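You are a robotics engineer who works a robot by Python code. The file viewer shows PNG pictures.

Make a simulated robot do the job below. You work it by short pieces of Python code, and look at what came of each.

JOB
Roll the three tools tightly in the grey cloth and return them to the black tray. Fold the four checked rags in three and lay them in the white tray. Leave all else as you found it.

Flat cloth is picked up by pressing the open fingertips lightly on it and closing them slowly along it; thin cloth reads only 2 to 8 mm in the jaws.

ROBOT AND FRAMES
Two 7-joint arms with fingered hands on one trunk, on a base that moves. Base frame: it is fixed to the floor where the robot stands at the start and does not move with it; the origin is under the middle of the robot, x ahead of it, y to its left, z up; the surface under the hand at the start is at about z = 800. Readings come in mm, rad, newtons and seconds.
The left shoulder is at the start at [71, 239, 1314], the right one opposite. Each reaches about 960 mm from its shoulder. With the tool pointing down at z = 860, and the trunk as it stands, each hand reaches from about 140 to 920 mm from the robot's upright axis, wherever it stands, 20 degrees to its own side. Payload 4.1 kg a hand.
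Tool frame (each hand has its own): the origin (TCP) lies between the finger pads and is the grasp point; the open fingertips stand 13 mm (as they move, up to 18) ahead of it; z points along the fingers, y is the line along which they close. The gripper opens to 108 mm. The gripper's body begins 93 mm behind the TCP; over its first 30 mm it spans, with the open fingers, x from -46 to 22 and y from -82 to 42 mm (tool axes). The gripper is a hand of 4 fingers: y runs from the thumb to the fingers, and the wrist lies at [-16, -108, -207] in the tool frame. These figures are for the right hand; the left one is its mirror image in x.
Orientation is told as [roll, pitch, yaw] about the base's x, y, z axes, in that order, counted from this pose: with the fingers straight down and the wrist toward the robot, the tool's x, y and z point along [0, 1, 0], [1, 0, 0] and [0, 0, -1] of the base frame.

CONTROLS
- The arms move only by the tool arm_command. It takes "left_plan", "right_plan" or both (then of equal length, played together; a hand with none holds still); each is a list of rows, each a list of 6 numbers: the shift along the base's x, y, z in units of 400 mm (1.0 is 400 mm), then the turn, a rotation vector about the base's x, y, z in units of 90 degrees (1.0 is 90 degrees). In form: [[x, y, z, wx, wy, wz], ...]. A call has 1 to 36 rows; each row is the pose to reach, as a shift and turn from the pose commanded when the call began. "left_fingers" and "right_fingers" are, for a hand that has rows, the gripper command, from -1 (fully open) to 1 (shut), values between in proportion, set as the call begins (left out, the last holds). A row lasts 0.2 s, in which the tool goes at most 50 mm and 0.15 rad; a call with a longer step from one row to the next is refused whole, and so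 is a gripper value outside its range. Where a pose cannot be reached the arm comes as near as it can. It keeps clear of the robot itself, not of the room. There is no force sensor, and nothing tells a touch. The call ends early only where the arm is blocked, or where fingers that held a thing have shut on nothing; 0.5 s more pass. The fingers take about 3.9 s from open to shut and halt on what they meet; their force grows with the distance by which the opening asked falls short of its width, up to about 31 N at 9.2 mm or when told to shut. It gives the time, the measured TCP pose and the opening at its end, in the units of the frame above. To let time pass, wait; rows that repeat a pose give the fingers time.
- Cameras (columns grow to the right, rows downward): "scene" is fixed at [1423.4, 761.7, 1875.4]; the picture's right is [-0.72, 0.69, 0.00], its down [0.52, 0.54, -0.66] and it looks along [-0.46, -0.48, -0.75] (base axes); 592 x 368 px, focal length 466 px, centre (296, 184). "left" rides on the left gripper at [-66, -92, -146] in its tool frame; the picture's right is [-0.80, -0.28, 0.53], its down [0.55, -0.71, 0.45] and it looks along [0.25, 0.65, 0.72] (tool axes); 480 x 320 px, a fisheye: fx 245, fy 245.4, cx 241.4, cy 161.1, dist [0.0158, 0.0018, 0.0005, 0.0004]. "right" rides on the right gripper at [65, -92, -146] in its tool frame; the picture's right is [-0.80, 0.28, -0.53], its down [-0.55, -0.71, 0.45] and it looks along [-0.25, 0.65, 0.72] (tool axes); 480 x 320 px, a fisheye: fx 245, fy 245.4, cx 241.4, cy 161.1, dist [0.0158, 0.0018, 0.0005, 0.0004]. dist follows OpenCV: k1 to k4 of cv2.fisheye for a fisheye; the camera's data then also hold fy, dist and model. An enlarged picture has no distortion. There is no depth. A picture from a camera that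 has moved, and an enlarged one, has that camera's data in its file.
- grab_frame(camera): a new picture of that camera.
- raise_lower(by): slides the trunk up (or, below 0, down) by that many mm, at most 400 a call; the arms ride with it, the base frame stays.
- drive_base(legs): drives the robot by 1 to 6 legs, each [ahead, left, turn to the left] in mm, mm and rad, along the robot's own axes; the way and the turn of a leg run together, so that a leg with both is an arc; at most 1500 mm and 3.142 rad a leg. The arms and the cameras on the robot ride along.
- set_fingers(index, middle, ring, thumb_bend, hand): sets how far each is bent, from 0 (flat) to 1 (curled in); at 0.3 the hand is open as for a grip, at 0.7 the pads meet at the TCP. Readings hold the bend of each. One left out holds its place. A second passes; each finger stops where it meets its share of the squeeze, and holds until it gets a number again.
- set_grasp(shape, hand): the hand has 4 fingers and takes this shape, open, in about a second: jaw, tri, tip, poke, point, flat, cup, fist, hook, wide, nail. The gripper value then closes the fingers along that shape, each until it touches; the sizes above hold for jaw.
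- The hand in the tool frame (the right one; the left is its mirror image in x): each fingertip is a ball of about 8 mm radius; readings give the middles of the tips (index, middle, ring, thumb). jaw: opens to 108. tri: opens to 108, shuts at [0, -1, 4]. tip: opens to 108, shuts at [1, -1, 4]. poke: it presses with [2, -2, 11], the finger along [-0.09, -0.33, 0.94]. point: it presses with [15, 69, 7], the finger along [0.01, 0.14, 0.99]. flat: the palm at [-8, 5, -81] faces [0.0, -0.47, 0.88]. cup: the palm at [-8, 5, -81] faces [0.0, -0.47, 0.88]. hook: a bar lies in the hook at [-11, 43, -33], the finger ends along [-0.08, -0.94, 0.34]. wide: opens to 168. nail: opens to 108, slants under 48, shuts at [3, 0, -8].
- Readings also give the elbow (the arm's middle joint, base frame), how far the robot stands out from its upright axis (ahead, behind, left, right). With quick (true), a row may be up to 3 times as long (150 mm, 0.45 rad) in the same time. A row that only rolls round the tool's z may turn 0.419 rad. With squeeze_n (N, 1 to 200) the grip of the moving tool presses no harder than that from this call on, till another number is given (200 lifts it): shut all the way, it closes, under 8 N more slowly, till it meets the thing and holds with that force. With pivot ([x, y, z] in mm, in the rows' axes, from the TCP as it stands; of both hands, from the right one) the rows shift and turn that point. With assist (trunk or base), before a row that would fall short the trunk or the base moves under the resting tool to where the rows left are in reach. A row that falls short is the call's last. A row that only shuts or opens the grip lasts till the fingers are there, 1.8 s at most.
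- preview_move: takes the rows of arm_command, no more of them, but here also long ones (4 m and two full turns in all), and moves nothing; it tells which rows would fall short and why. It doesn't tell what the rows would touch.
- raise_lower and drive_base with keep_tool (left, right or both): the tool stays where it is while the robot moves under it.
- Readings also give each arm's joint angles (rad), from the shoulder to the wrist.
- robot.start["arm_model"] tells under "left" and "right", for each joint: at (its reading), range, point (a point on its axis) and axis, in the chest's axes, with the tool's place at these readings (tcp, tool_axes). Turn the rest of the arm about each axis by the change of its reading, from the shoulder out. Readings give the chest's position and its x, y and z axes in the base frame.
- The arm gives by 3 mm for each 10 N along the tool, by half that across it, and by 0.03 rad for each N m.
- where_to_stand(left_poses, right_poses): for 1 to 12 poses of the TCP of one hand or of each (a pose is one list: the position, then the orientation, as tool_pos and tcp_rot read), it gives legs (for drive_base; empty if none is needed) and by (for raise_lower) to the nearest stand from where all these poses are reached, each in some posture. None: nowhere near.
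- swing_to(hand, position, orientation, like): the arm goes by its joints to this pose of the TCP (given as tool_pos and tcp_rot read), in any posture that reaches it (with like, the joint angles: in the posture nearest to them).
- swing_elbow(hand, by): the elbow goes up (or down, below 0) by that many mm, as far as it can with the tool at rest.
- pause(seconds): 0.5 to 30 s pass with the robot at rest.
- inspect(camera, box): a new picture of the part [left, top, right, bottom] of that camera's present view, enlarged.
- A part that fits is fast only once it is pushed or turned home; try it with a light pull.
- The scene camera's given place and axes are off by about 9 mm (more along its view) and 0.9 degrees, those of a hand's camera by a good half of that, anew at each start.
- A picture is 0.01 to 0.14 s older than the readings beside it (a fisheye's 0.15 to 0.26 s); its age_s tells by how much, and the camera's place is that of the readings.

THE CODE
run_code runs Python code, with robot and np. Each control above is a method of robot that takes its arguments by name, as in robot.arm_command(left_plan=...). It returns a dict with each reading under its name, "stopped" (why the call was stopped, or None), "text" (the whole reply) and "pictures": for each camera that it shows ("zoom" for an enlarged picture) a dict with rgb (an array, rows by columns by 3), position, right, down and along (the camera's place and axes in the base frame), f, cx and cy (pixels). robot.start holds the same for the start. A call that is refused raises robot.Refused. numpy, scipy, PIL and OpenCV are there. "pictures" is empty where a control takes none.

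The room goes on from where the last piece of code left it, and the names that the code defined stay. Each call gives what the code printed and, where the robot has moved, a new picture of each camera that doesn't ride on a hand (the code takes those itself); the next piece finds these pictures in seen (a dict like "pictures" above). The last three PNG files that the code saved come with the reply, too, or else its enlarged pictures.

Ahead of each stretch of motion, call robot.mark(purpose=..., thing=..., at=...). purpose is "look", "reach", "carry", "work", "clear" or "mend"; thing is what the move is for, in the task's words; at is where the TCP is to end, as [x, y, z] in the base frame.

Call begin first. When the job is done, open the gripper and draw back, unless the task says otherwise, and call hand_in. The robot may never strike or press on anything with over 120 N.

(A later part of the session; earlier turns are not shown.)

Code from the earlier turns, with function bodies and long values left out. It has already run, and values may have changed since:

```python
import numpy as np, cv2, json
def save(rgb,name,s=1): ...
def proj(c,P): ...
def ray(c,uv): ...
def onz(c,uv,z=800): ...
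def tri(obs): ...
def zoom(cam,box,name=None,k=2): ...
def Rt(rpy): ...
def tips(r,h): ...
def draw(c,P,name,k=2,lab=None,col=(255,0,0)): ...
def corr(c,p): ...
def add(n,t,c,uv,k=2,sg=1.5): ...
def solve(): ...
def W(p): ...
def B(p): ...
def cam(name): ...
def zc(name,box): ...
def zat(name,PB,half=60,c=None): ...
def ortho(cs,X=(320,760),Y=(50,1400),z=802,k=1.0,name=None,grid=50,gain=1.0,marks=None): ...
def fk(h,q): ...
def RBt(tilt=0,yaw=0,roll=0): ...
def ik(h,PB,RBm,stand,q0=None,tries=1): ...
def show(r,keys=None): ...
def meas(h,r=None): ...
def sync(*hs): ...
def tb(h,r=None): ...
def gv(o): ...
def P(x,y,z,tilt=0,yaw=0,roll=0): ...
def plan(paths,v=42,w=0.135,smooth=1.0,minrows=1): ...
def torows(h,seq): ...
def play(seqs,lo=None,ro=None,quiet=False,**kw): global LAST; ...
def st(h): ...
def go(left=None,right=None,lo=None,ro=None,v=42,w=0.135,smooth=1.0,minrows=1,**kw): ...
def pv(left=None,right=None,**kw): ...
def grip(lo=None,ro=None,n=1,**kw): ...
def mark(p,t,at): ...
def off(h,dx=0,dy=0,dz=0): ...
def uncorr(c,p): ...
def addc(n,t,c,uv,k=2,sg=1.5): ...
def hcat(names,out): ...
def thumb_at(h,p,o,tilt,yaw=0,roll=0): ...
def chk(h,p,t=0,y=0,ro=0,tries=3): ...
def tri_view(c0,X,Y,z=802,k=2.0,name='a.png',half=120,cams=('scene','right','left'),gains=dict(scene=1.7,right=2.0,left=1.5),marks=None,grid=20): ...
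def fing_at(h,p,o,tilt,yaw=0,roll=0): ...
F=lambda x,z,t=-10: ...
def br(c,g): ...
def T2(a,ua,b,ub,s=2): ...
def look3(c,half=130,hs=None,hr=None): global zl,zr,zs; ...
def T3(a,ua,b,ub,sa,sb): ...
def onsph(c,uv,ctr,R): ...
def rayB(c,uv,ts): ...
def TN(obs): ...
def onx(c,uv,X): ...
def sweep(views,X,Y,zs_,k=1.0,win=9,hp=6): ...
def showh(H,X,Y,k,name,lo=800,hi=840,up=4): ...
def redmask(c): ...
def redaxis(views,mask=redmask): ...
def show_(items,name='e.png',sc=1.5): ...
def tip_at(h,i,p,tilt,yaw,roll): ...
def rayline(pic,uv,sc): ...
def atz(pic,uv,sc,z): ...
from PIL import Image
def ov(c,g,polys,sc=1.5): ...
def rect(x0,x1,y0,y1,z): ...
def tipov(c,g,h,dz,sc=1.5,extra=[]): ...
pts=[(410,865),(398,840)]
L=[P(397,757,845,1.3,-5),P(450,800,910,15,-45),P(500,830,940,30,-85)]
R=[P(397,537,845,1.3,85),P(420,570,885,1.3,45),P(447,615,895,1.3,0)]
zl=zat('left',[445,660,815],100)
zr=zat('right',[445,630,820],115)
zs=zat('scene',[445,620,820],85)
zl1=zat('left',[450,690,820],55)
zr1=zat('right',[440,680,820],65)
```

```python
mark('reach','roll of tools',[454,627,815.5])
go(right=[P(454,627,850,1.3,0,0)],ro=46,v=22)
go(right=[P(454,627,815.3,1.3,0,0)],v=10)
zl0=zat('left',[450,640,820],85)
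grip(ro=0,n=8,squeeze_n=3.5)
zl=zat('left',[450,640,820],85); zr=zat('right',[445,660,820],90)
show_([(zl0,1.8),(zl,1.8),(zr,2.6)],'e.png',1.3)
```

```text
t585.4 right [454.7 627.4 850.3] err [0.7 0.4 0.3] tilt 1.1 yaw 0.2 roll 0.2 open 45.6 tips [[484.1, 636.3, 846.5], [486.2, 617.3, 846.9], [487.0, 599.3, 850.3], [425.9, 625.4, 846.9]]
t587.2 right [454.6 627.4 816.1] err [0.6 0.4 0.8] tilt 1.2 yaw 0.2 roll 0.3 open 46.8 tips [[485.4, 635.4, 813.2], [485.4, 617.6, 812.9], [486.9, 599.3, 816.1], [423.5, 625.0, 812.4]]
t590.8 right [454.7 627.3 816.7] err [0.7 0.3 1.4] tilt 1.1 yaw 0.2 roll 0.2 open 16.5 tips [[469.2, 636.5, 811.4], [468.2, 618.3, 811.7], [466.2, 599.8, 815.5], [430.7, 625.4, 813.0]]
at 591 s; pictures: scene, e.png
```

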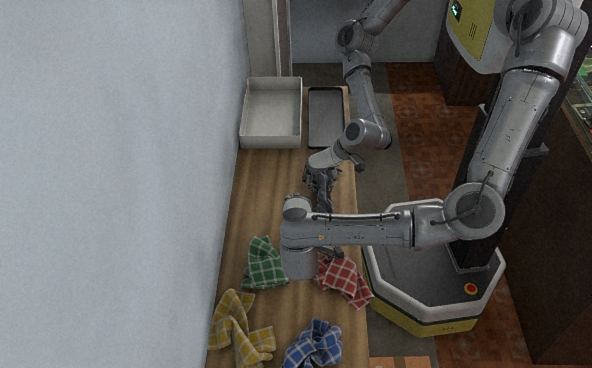

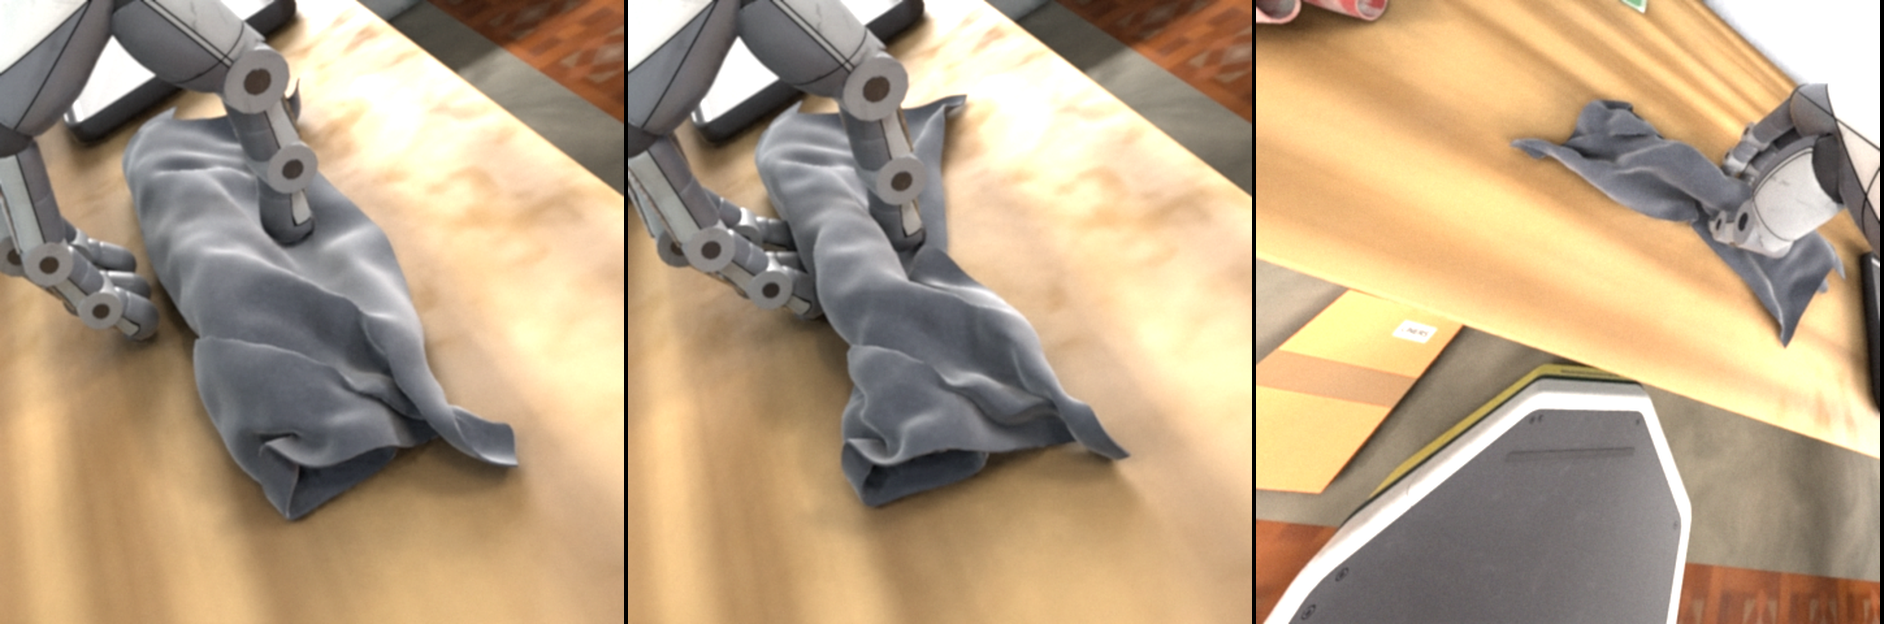

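```python
mark('carry','roll of tools',[460,500,890])
go(right=[P(454,627,830,1.3,0,0)],v=5,squeeze_n=5)
go(right=[P(456,620,865,1.3,0,0),P(460,580,890,1.3,0,0)],v=14)
robot.pause(seconds=0.5)
zl=zat('left',[455,600,875],95); zr=zat('right',[455,590,875],110)
zs=zat('scene',[455,580,870],130)
show_([(zl,1.8),(zr,2.6)],'e.png',1.7)
show_([(zs,2.0)],'a.png',2)
```

```text
t592.6 right [454.  626.7 830.4] err [ 0.  -0.3  0.4] tilt 1.2 yaw 0.2 roll 0.2 open 15.9 tips [[467.3, 635.7, 825.7], [467.6, 617.7, 825.4], [464.7, 598.7, 831.1], [430.1, 624.7, 826.7]]
t594.5 right [460.5 579.9 890.9] err [ 0.5 -0.1  0.9] tilt 1.2 yaw 0.2 roll 0.4 open 14.1 tips [[473.6, 590.1, 887.3], [474.1, 570.9, 885.9], [471.2, 551.9, 891.5], [436.4, 577.5, 885.4]]
at 596 s; pictures: scene, e.png, a.png
```

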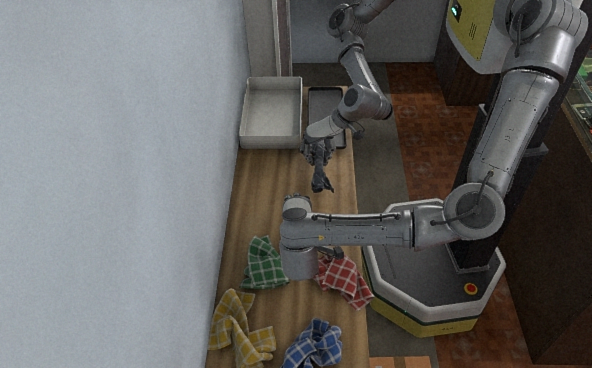

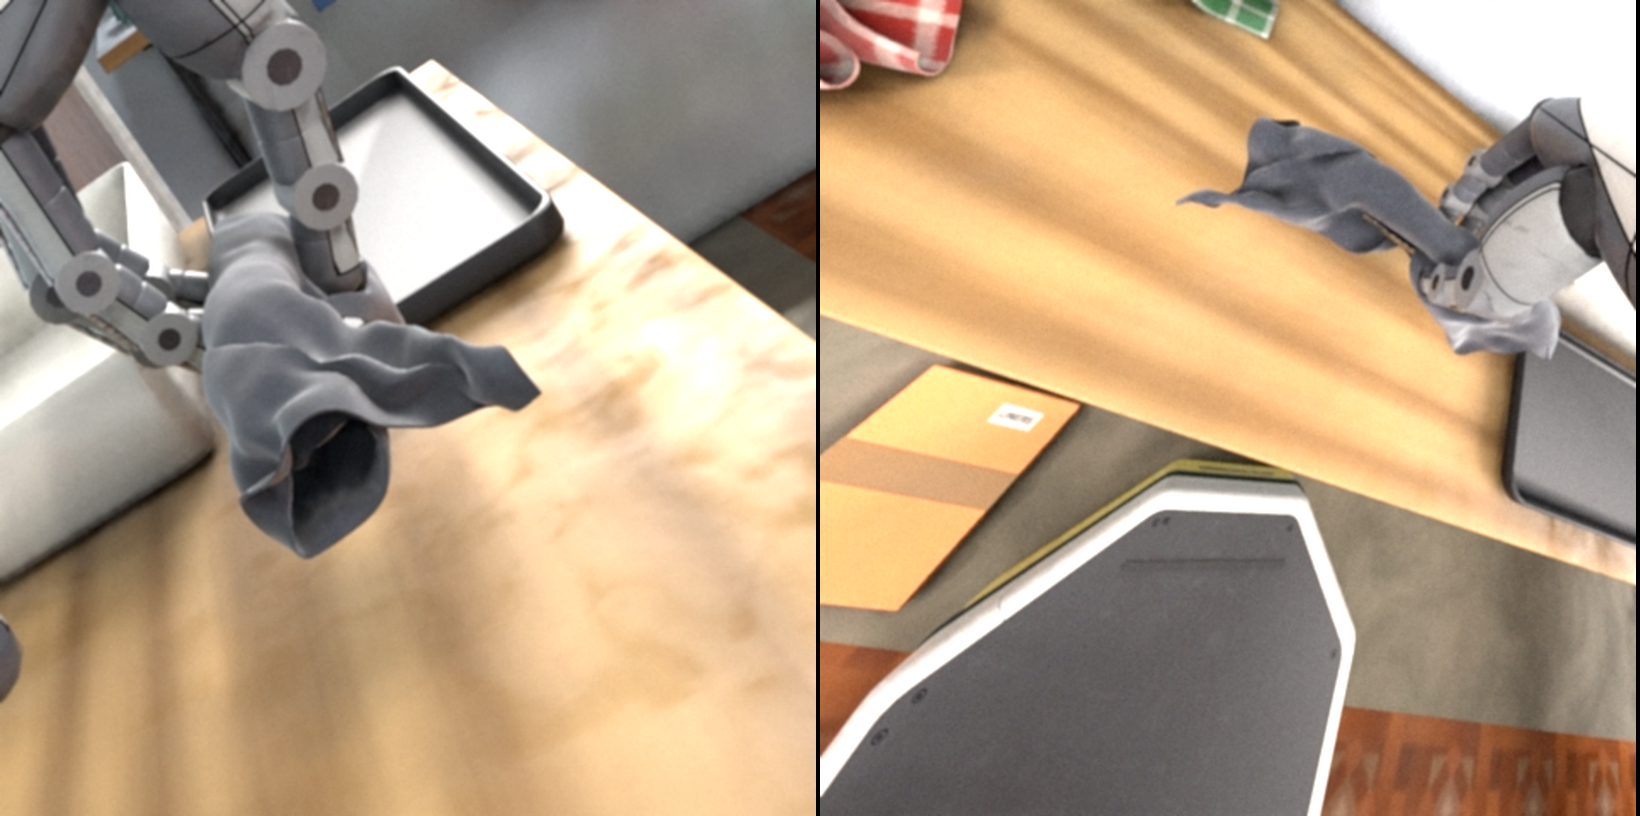

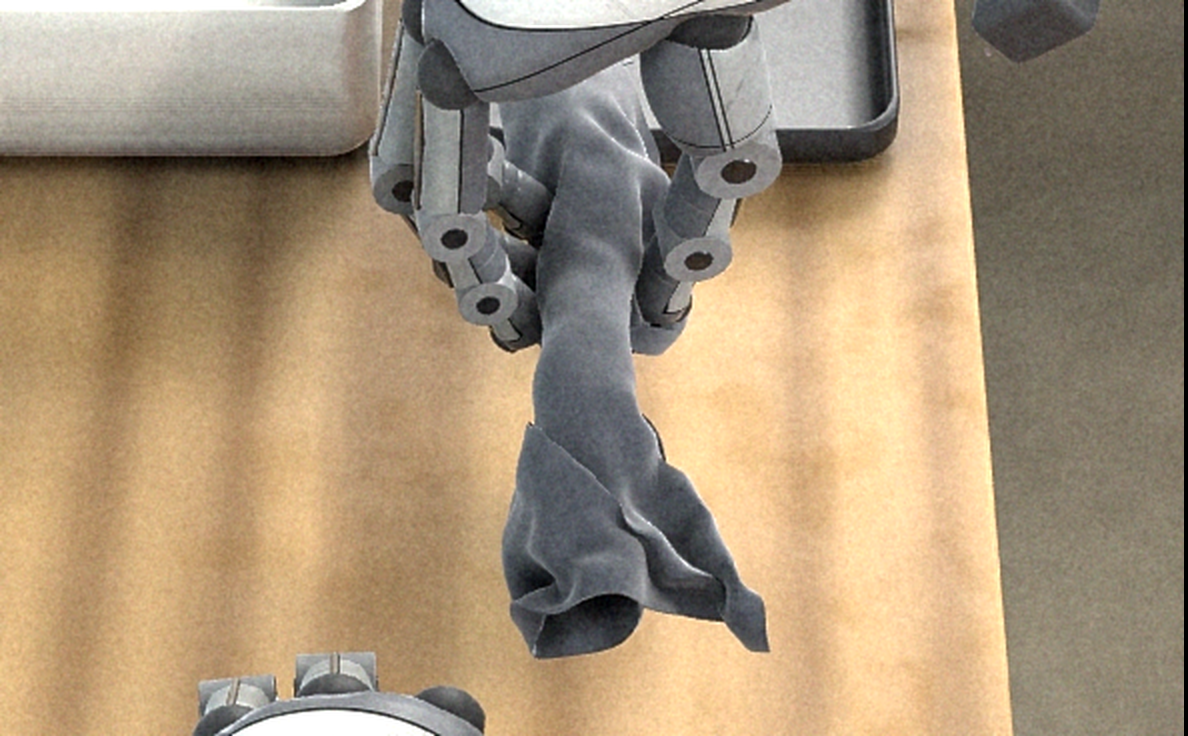

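```python
zr2=zat('right',[445,615,882],42); zl2=zat('left',[445,625,880],42)
show_([(zl2,1.8),(zr2,2.8)],'e.png',1.7)
```

```text
at 599 s; pictures: e.png
```

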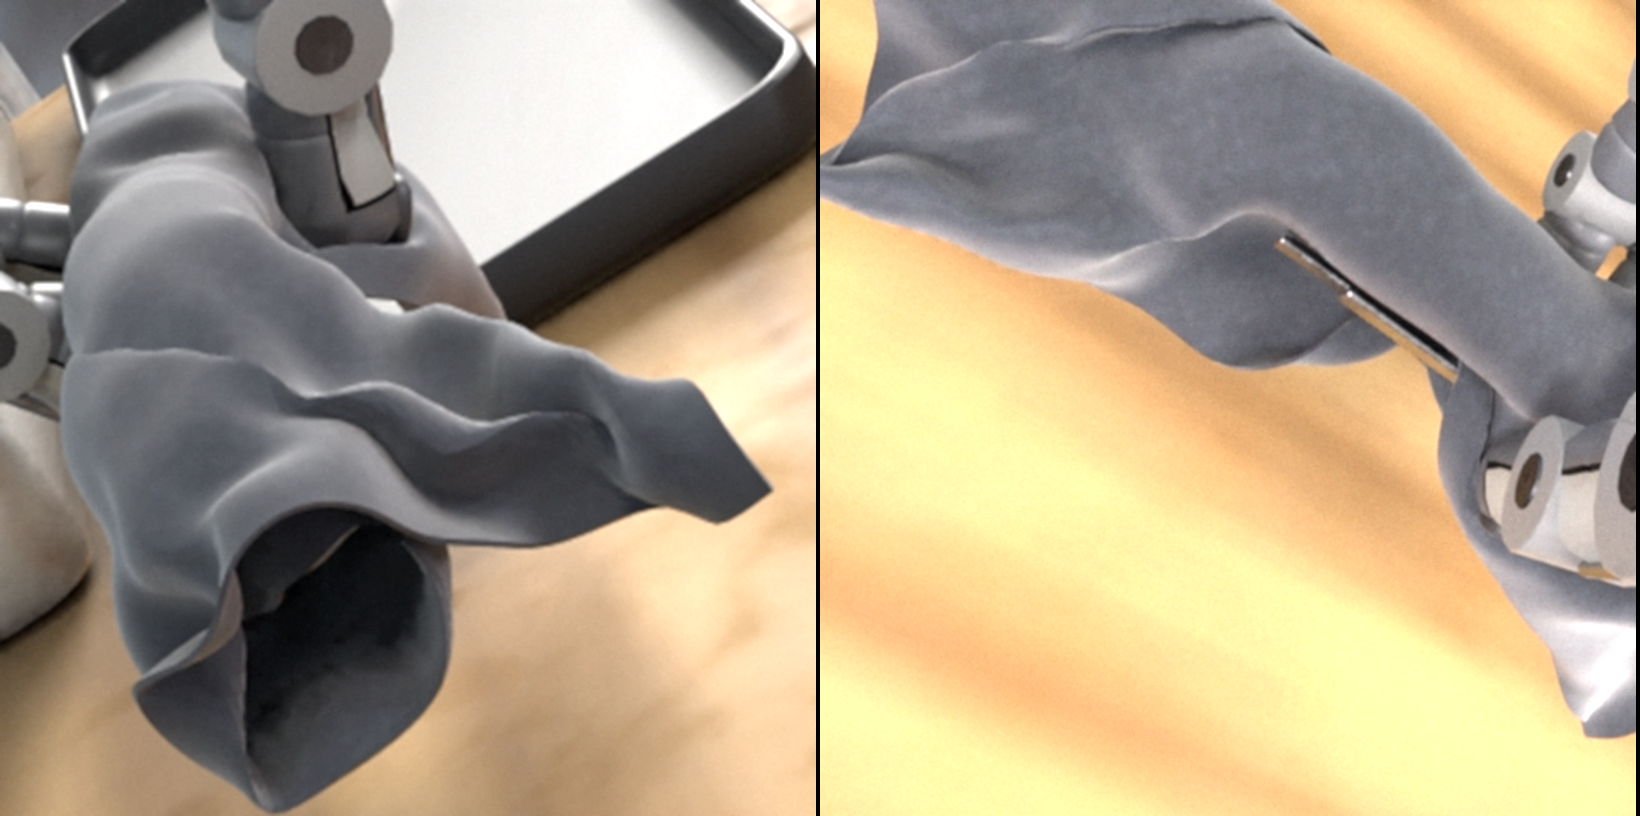

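```python
zs2=zat('scene',[450,625,885],50)
for uv in [(1283-820,243),(1348-820,297),(1455-820,375)]:
    print([atz(zr2,uv,1.7,z).round(1) for z in (874,879,884,890)])
for uv in [(1250-820,367),(1130-820,290),(1500-820,250),(1400-820,110)]:
    print('cloth',[atz(zr2,uv,1.7,z).round(1) for z in (850,865,879,900)])
polys=[(rect(441,468,500,605,887),(255,0,0)),(rect(448,461,545,650,900),(255,255,0)),([(448,605,880),(448,650,880)],(0,120,255))]
Image.fromarray(ov(zs2,2.0,polys,2)).save('a.png')
Image.fromarray(np.hstack([ov(zl2,1.8,polys,1.6),ov(zr2,2.8,polys,1.6)])).save('e.png')
```

```text
[array([456.7, 629.8, 874. ]), array([453.9, 630.2, 879. ]), array([451.2, 630.5, 884. ]), array([447.9, 631. , 890. ])]
[array([454.5, 615.8, 874. ]), array([451.8, 616.6, 879. ]), array([449.1, 617.4, 884. ]), array([445.9, 618.4, 890. ])]
[array([452.4, 593. , 874. ]), array([449.8, 594.5, 879. ]), array([447.2, 596. , 884. ]), array([444.1, 597.9, 890. ])]
cloth [array([445.8, 621.2, 850. ]), array([439.5, 622.9, 865. ]), array([433.7, 624.4, 879. ]), array([424.9, 626.8, 900. ])]
cloth [array([446.9, 645.7, 850. ]), array([440.6, 645.4, 865. ]), array([434.7, 645.1, 879. ]), array([425.8, 644.6, 900. ])]
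cloth [array([495.7, 587.9, 850. ]), array([485.4, 592.2, 865. ]), array([475.7, 596.3, 879. ]), array([461.3, 602.5, 900. ])]
cloth [array([512.4, 622. , 850. ]), array([500.7, 623.6, 865. ]), array([489.8, 625.1, 879. ]), array([473.5, 627.3, 900. ])]
at 603 s; pictures: a.png, e.png
```

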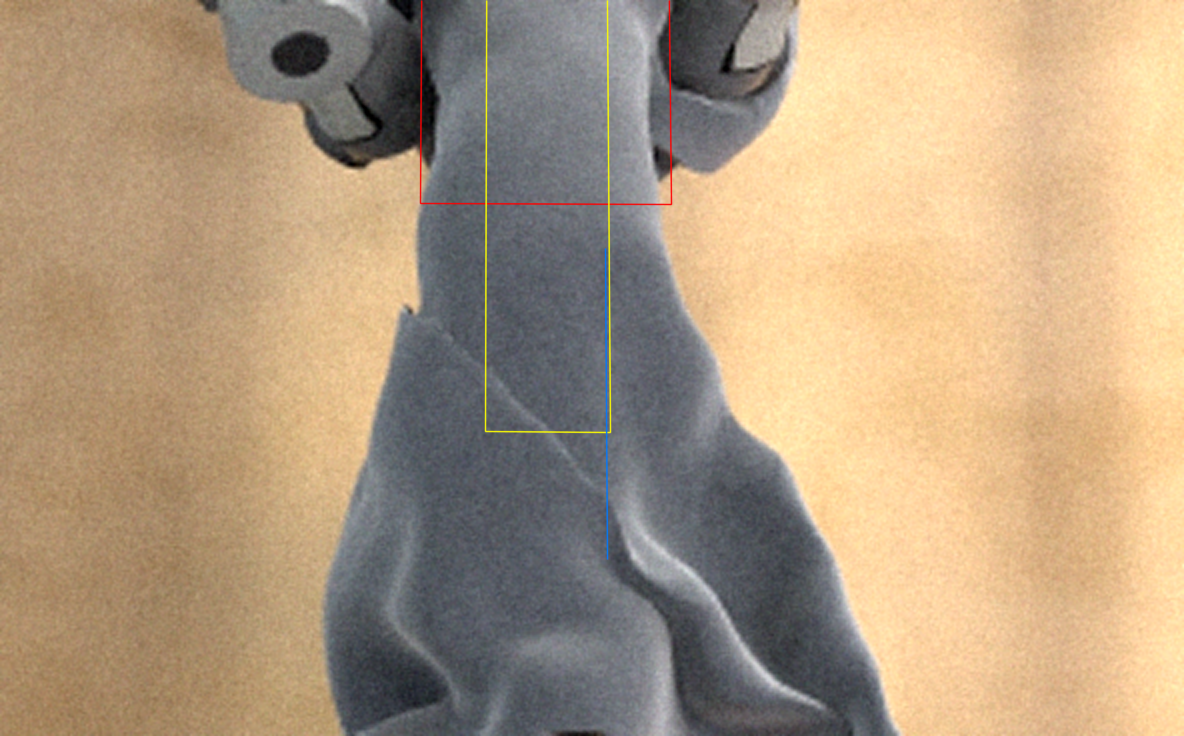

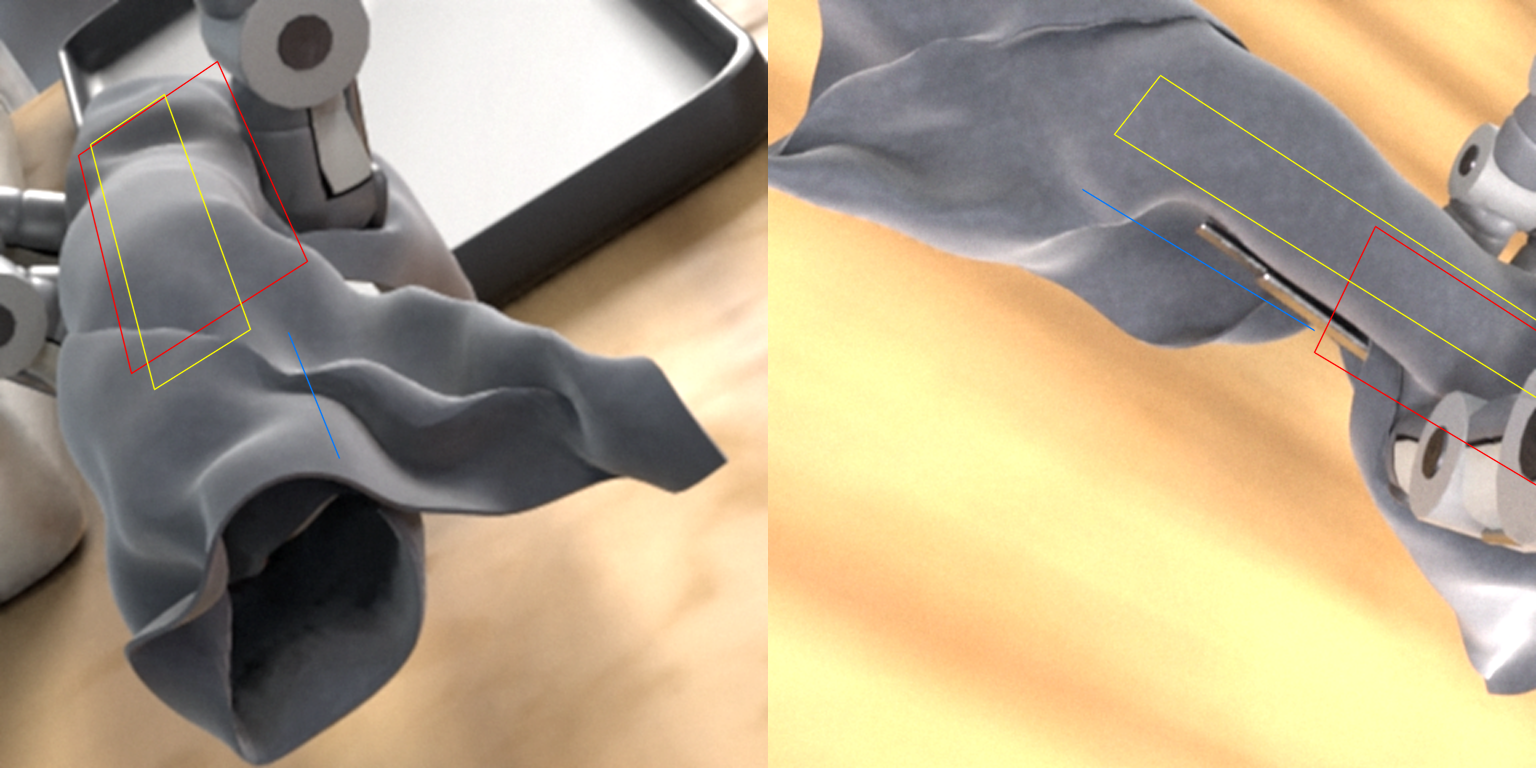

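```python
R1=[P(464,450,892,4,0,0),P(468,310,885,12,0,0),P(468,286,866,14,0,0),P(467,286,846,14,0,0)]
R2=[P(448,286,833,10,0,0),P(428,286,825,4,0,0),P(421,286,821,1.3,0,0)]
L1=[P(480,740,945,30,-85),P(470,600,945,30,-88),P(465,560,945,30,-90),P(465,550,945,30,-90)]
pv(right=R1+R2)
mark('carry','roll of tools',[421,286,821])
go(right=R1,v=30)
zs=zat('scene',[450,300,830],150); zr=zat('right',[450,300,830],120)
show_([(zs,1.8)],'a.png',2); show_([(zr,2.4)],'e.png',1.7)
```

```text
every row is in reach
right fingertips at the last pose, as now bent (base frame): [[516.0, -98.0, 818.0], [503.0, -111.0, 817.0], [488.0, -123.0, 822.0], [483.0, -80.0, 817.0]]
t608.9 right [467.4 285.7 846.7] err [ 0.4 -0.3  0.7] tilt 14.1 yaw 0.1 roll 0.3 open 14.1 tips [[480.9, 295.8, 846.1], [481.7, 276.6, 844.9], [476.9, 257.5, 849.1], [446.2, 284.5, 836.9]]
at 609 s; pictures: scene, a.png, e.png
```

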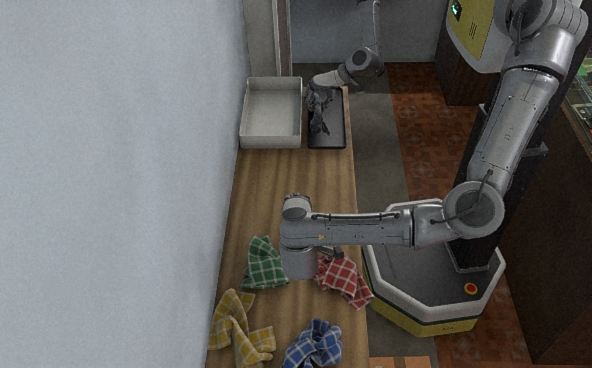

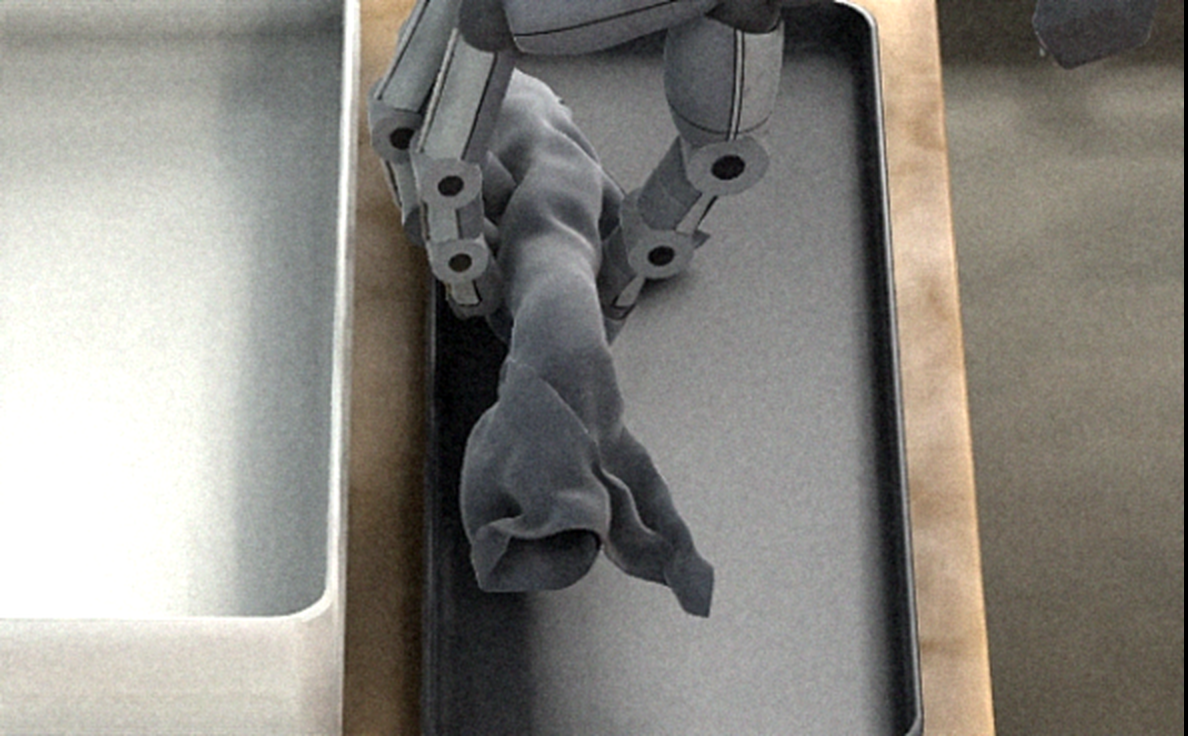

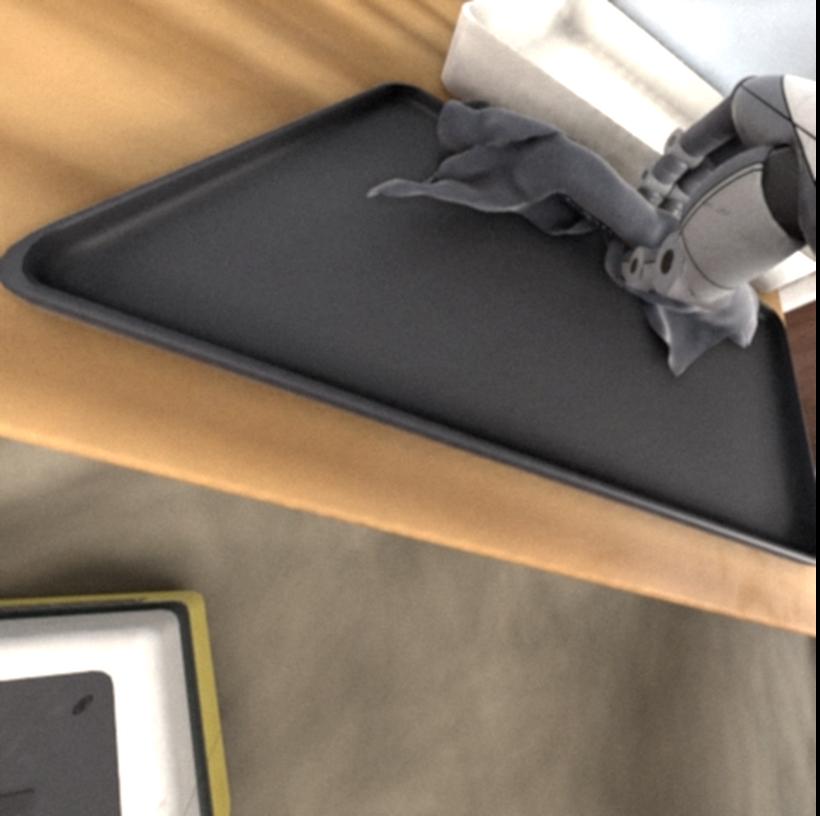

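```python
R2=[P(452,286,836,12,0,0),P(433,286,827,6,0,0),P(424,286,821,1.3,0,0)]
go(right=R2,v=9)
zs=zat('scene',[430,300,820],150); zr=zat('right',[425,310,820],120)
show_([(zs,1.8)],'a.png',2); show_([(zr,2.6)],'e.png',1.7)
```

```text
t614.2 right [424.6 285.5 824.5] err [ 0.6 -0.5  3.5] tilt 1.4 yaw 0.3 roll 0.1 open 14.1 tips [[437.3, 294.2, 820.3], [438.2, 276.4, 819.6], [434.6, 257.3, 824.9], [401.8, 284.1, 819.6]]
at 615 s; pictures: scene, a.png, e.png
```

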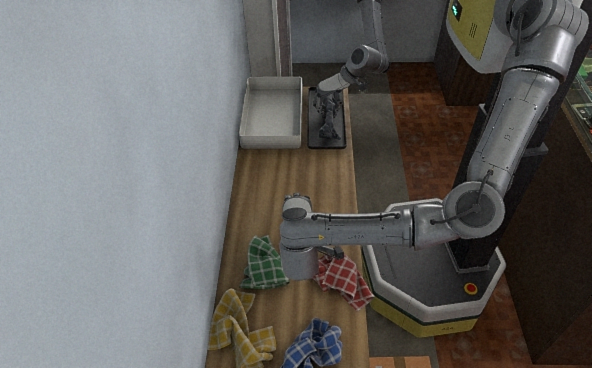

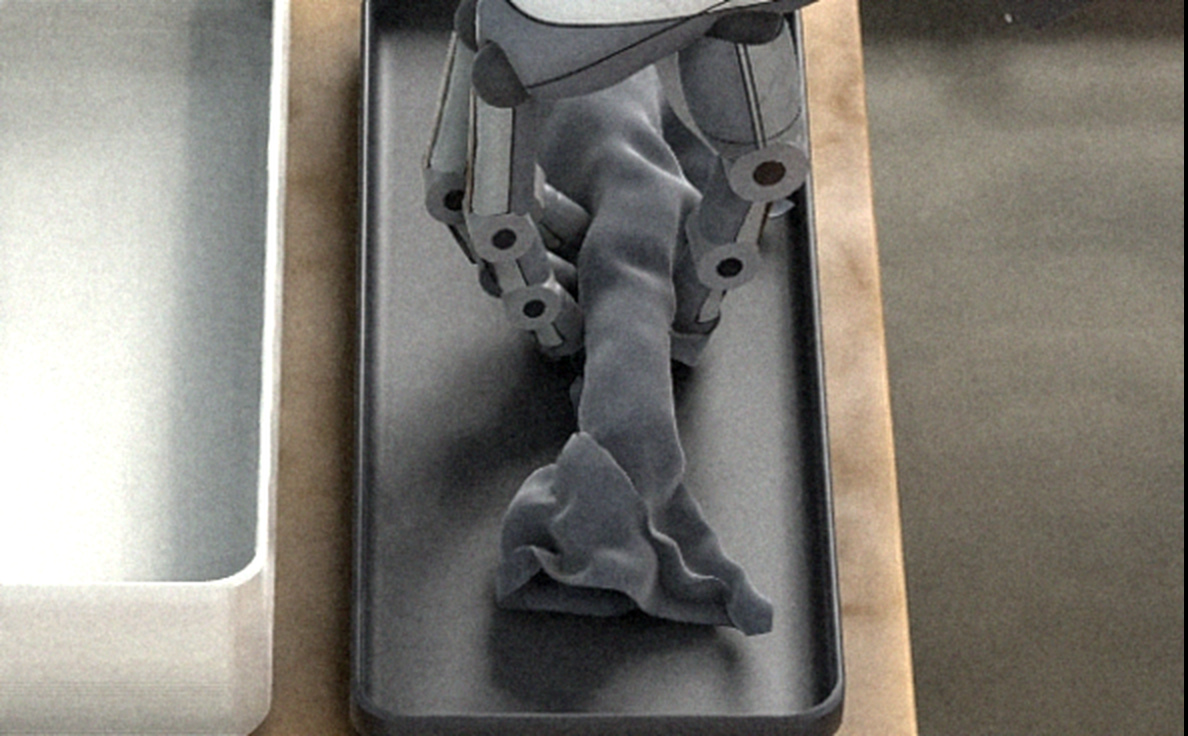

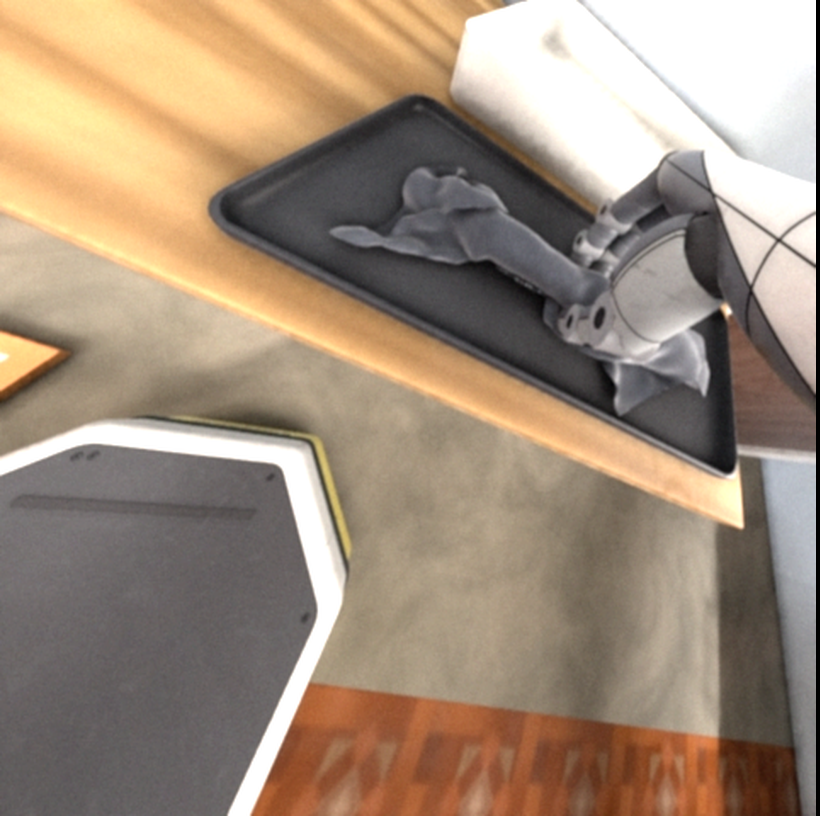

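```python
mark('clear','roll of tools',[430,290,900])
go(right=[P(421,286,823,1.3,0,0)],ro=38,v=1,minrows=5)
go(right=[P(421,286,855,1.3,0,0),P(440,235,915,1.3,0,0)],v=24)
zs=zat('scene',[430,290,820],150); zr=zat('right',[425,300,820],130)
zr2=zat('right',[415,330,815],55)
show_([(zs,1.8)],'a.png',2); show_([(zr,2.8),(zr2,3.2)],'e.png',1.7)
```

```text
t617.2 right [421.7 286.2 823.4] err [0.7 0.2 0.4] tilt 1.2 yaw 0.2 roll 0.5 open 38.7 tips [[448.2, 295.9, 819.5], [449.4, 276.7, 819.2], [448.8, 257.9, 823.7], [394.1, 284.0, 819.0]]
t618.9 right [440.5 235.3 915.7] err [0.5 0.3 0.7] tilt 1.2 yaw 0.2 roll 0.6 open 38.7 tips [[466.9, 244.9, 911.9], [468.2, 225.7, 911.5], [467.6, 206.9, 916.0], [412.9, 233.0, 911.3]]
at 619 s; pictures: scene, a.png, e.png
```

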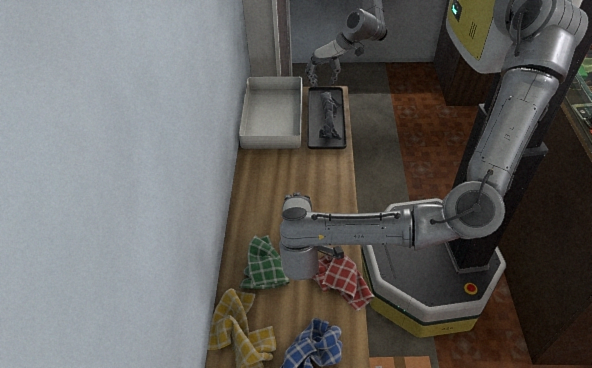

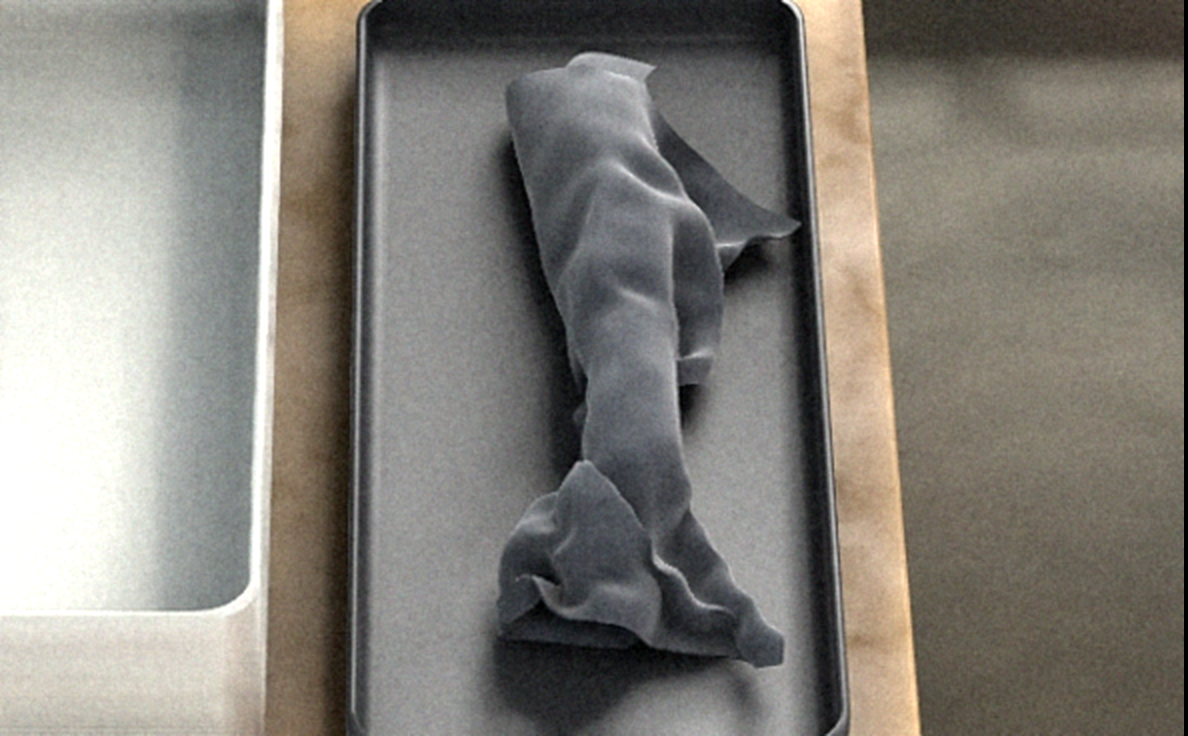

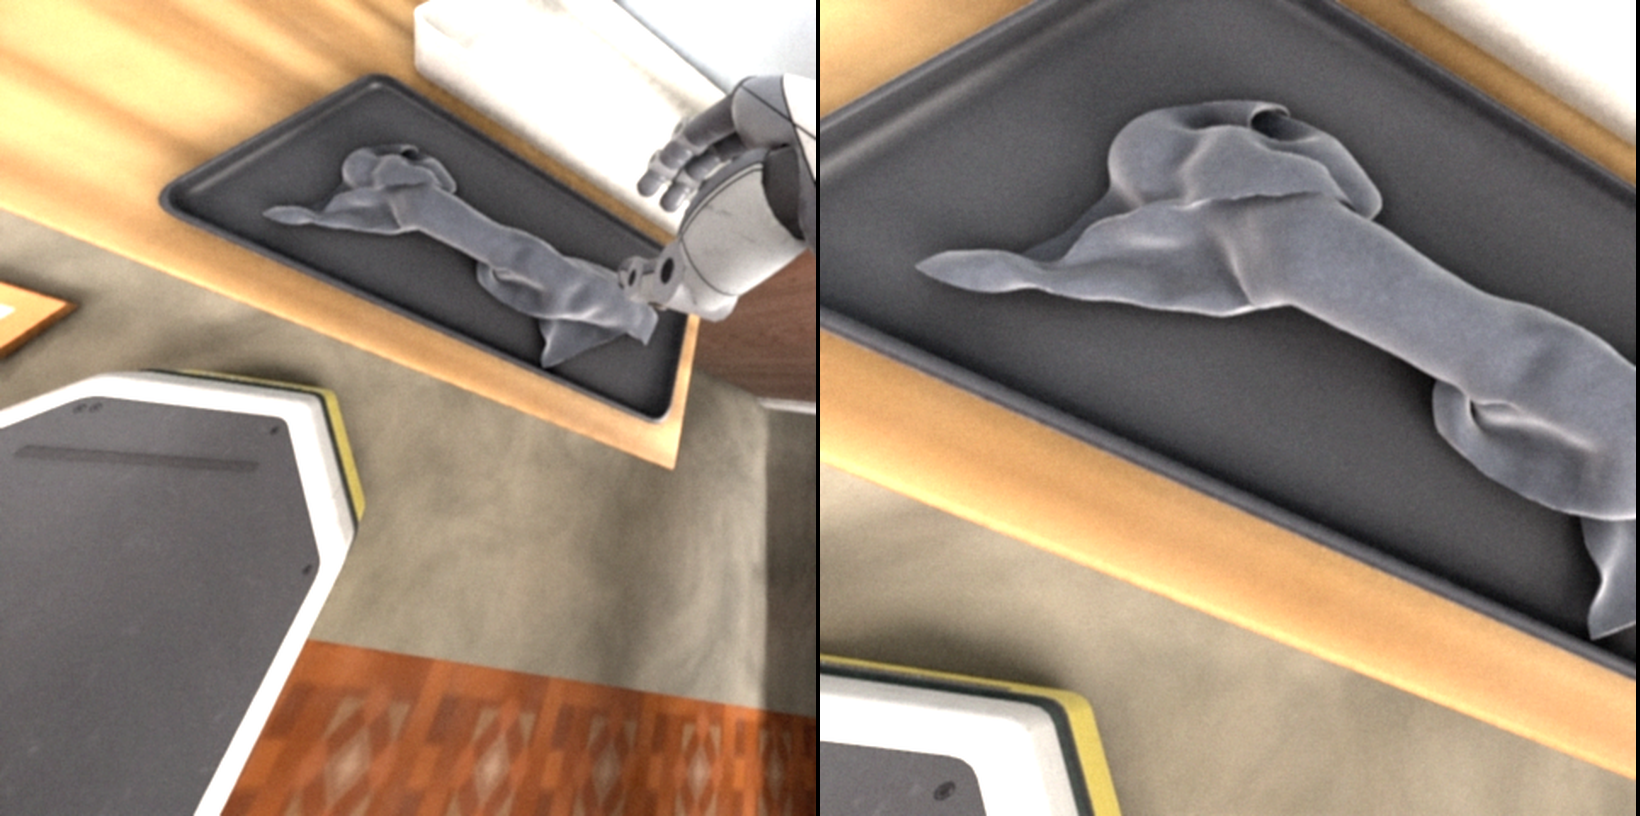

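```python
R=[P(400,270,895,8,0,0),P(352,305,862,16,0,0)]
pv(right=R)
mark('look','roll of tools',[352,305,862])
go(right=R,v=30)
zr=zat('right',[415,290,818],130); zr2=zat('right',[415,330,815],50)
show_([(zr,2.6),(zr2,3.2)],'e.png',1.7)
```

```text
every row is in reach
right fingertips at the last pose, as now bent (base frame): [[490.0, -46.0, 867.0], [477.0, -59.0, 866.0], [464.0, -71.0, 870.0], [445.0, -16.0, 852.0]]
t620.7 right [352.4 305.5 862.6] err [0.4 0.5 0.6] tilt 16.1 yaw 0.1 roll 0.2 open 38.7 tips [[379.0, 315.0, 865.6], [380.3, 295.8, 865.7], [378.4, 277.1, 870.0], [326.9, 303.2, 851.3]]
at 621 s; pictures: scene, e.png
```

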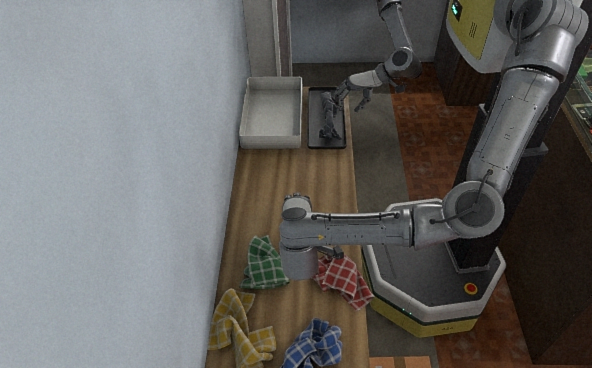

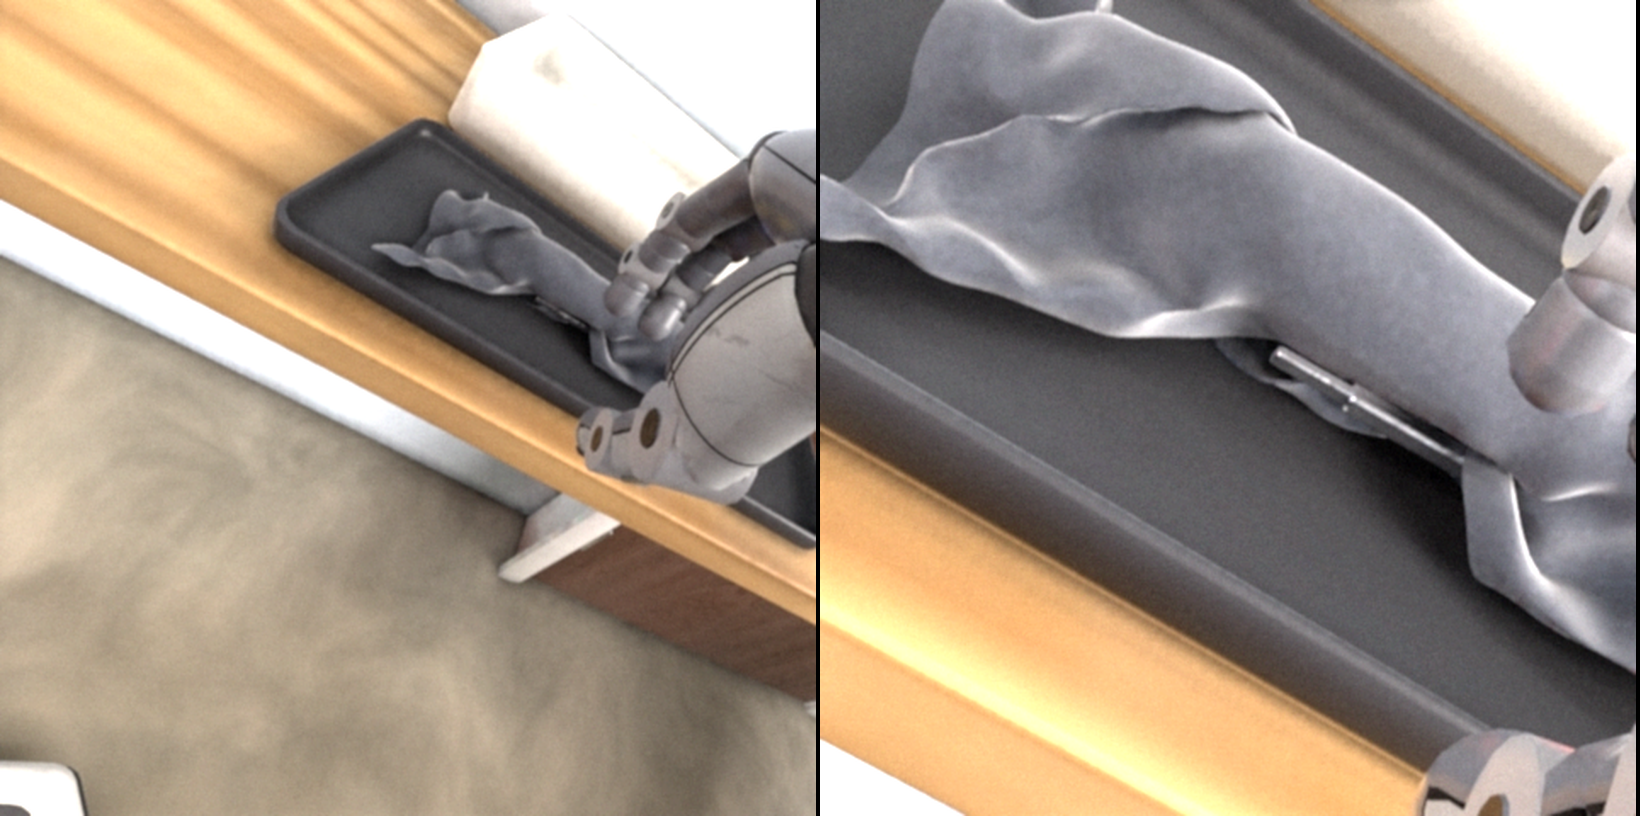

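```python
zs=zat('scene',[425,290,820],150)
zrA=zat('right',[410,385,818],55)
zsA=zat('scene',[415,385,818],60); zsB=zat('scene',[410,215,818],60)
show_([(zrA,3.0)],'e.png',1.6); show_([(zsA,1.8)],'a.png',1.6); 
ortho([zs],(350,510),(120,460),z=815,k=3.5,name='b.png',grid=20,gain=1.8)
```

```text
at 621 s; pictures: e.png, a.png, b.png
```

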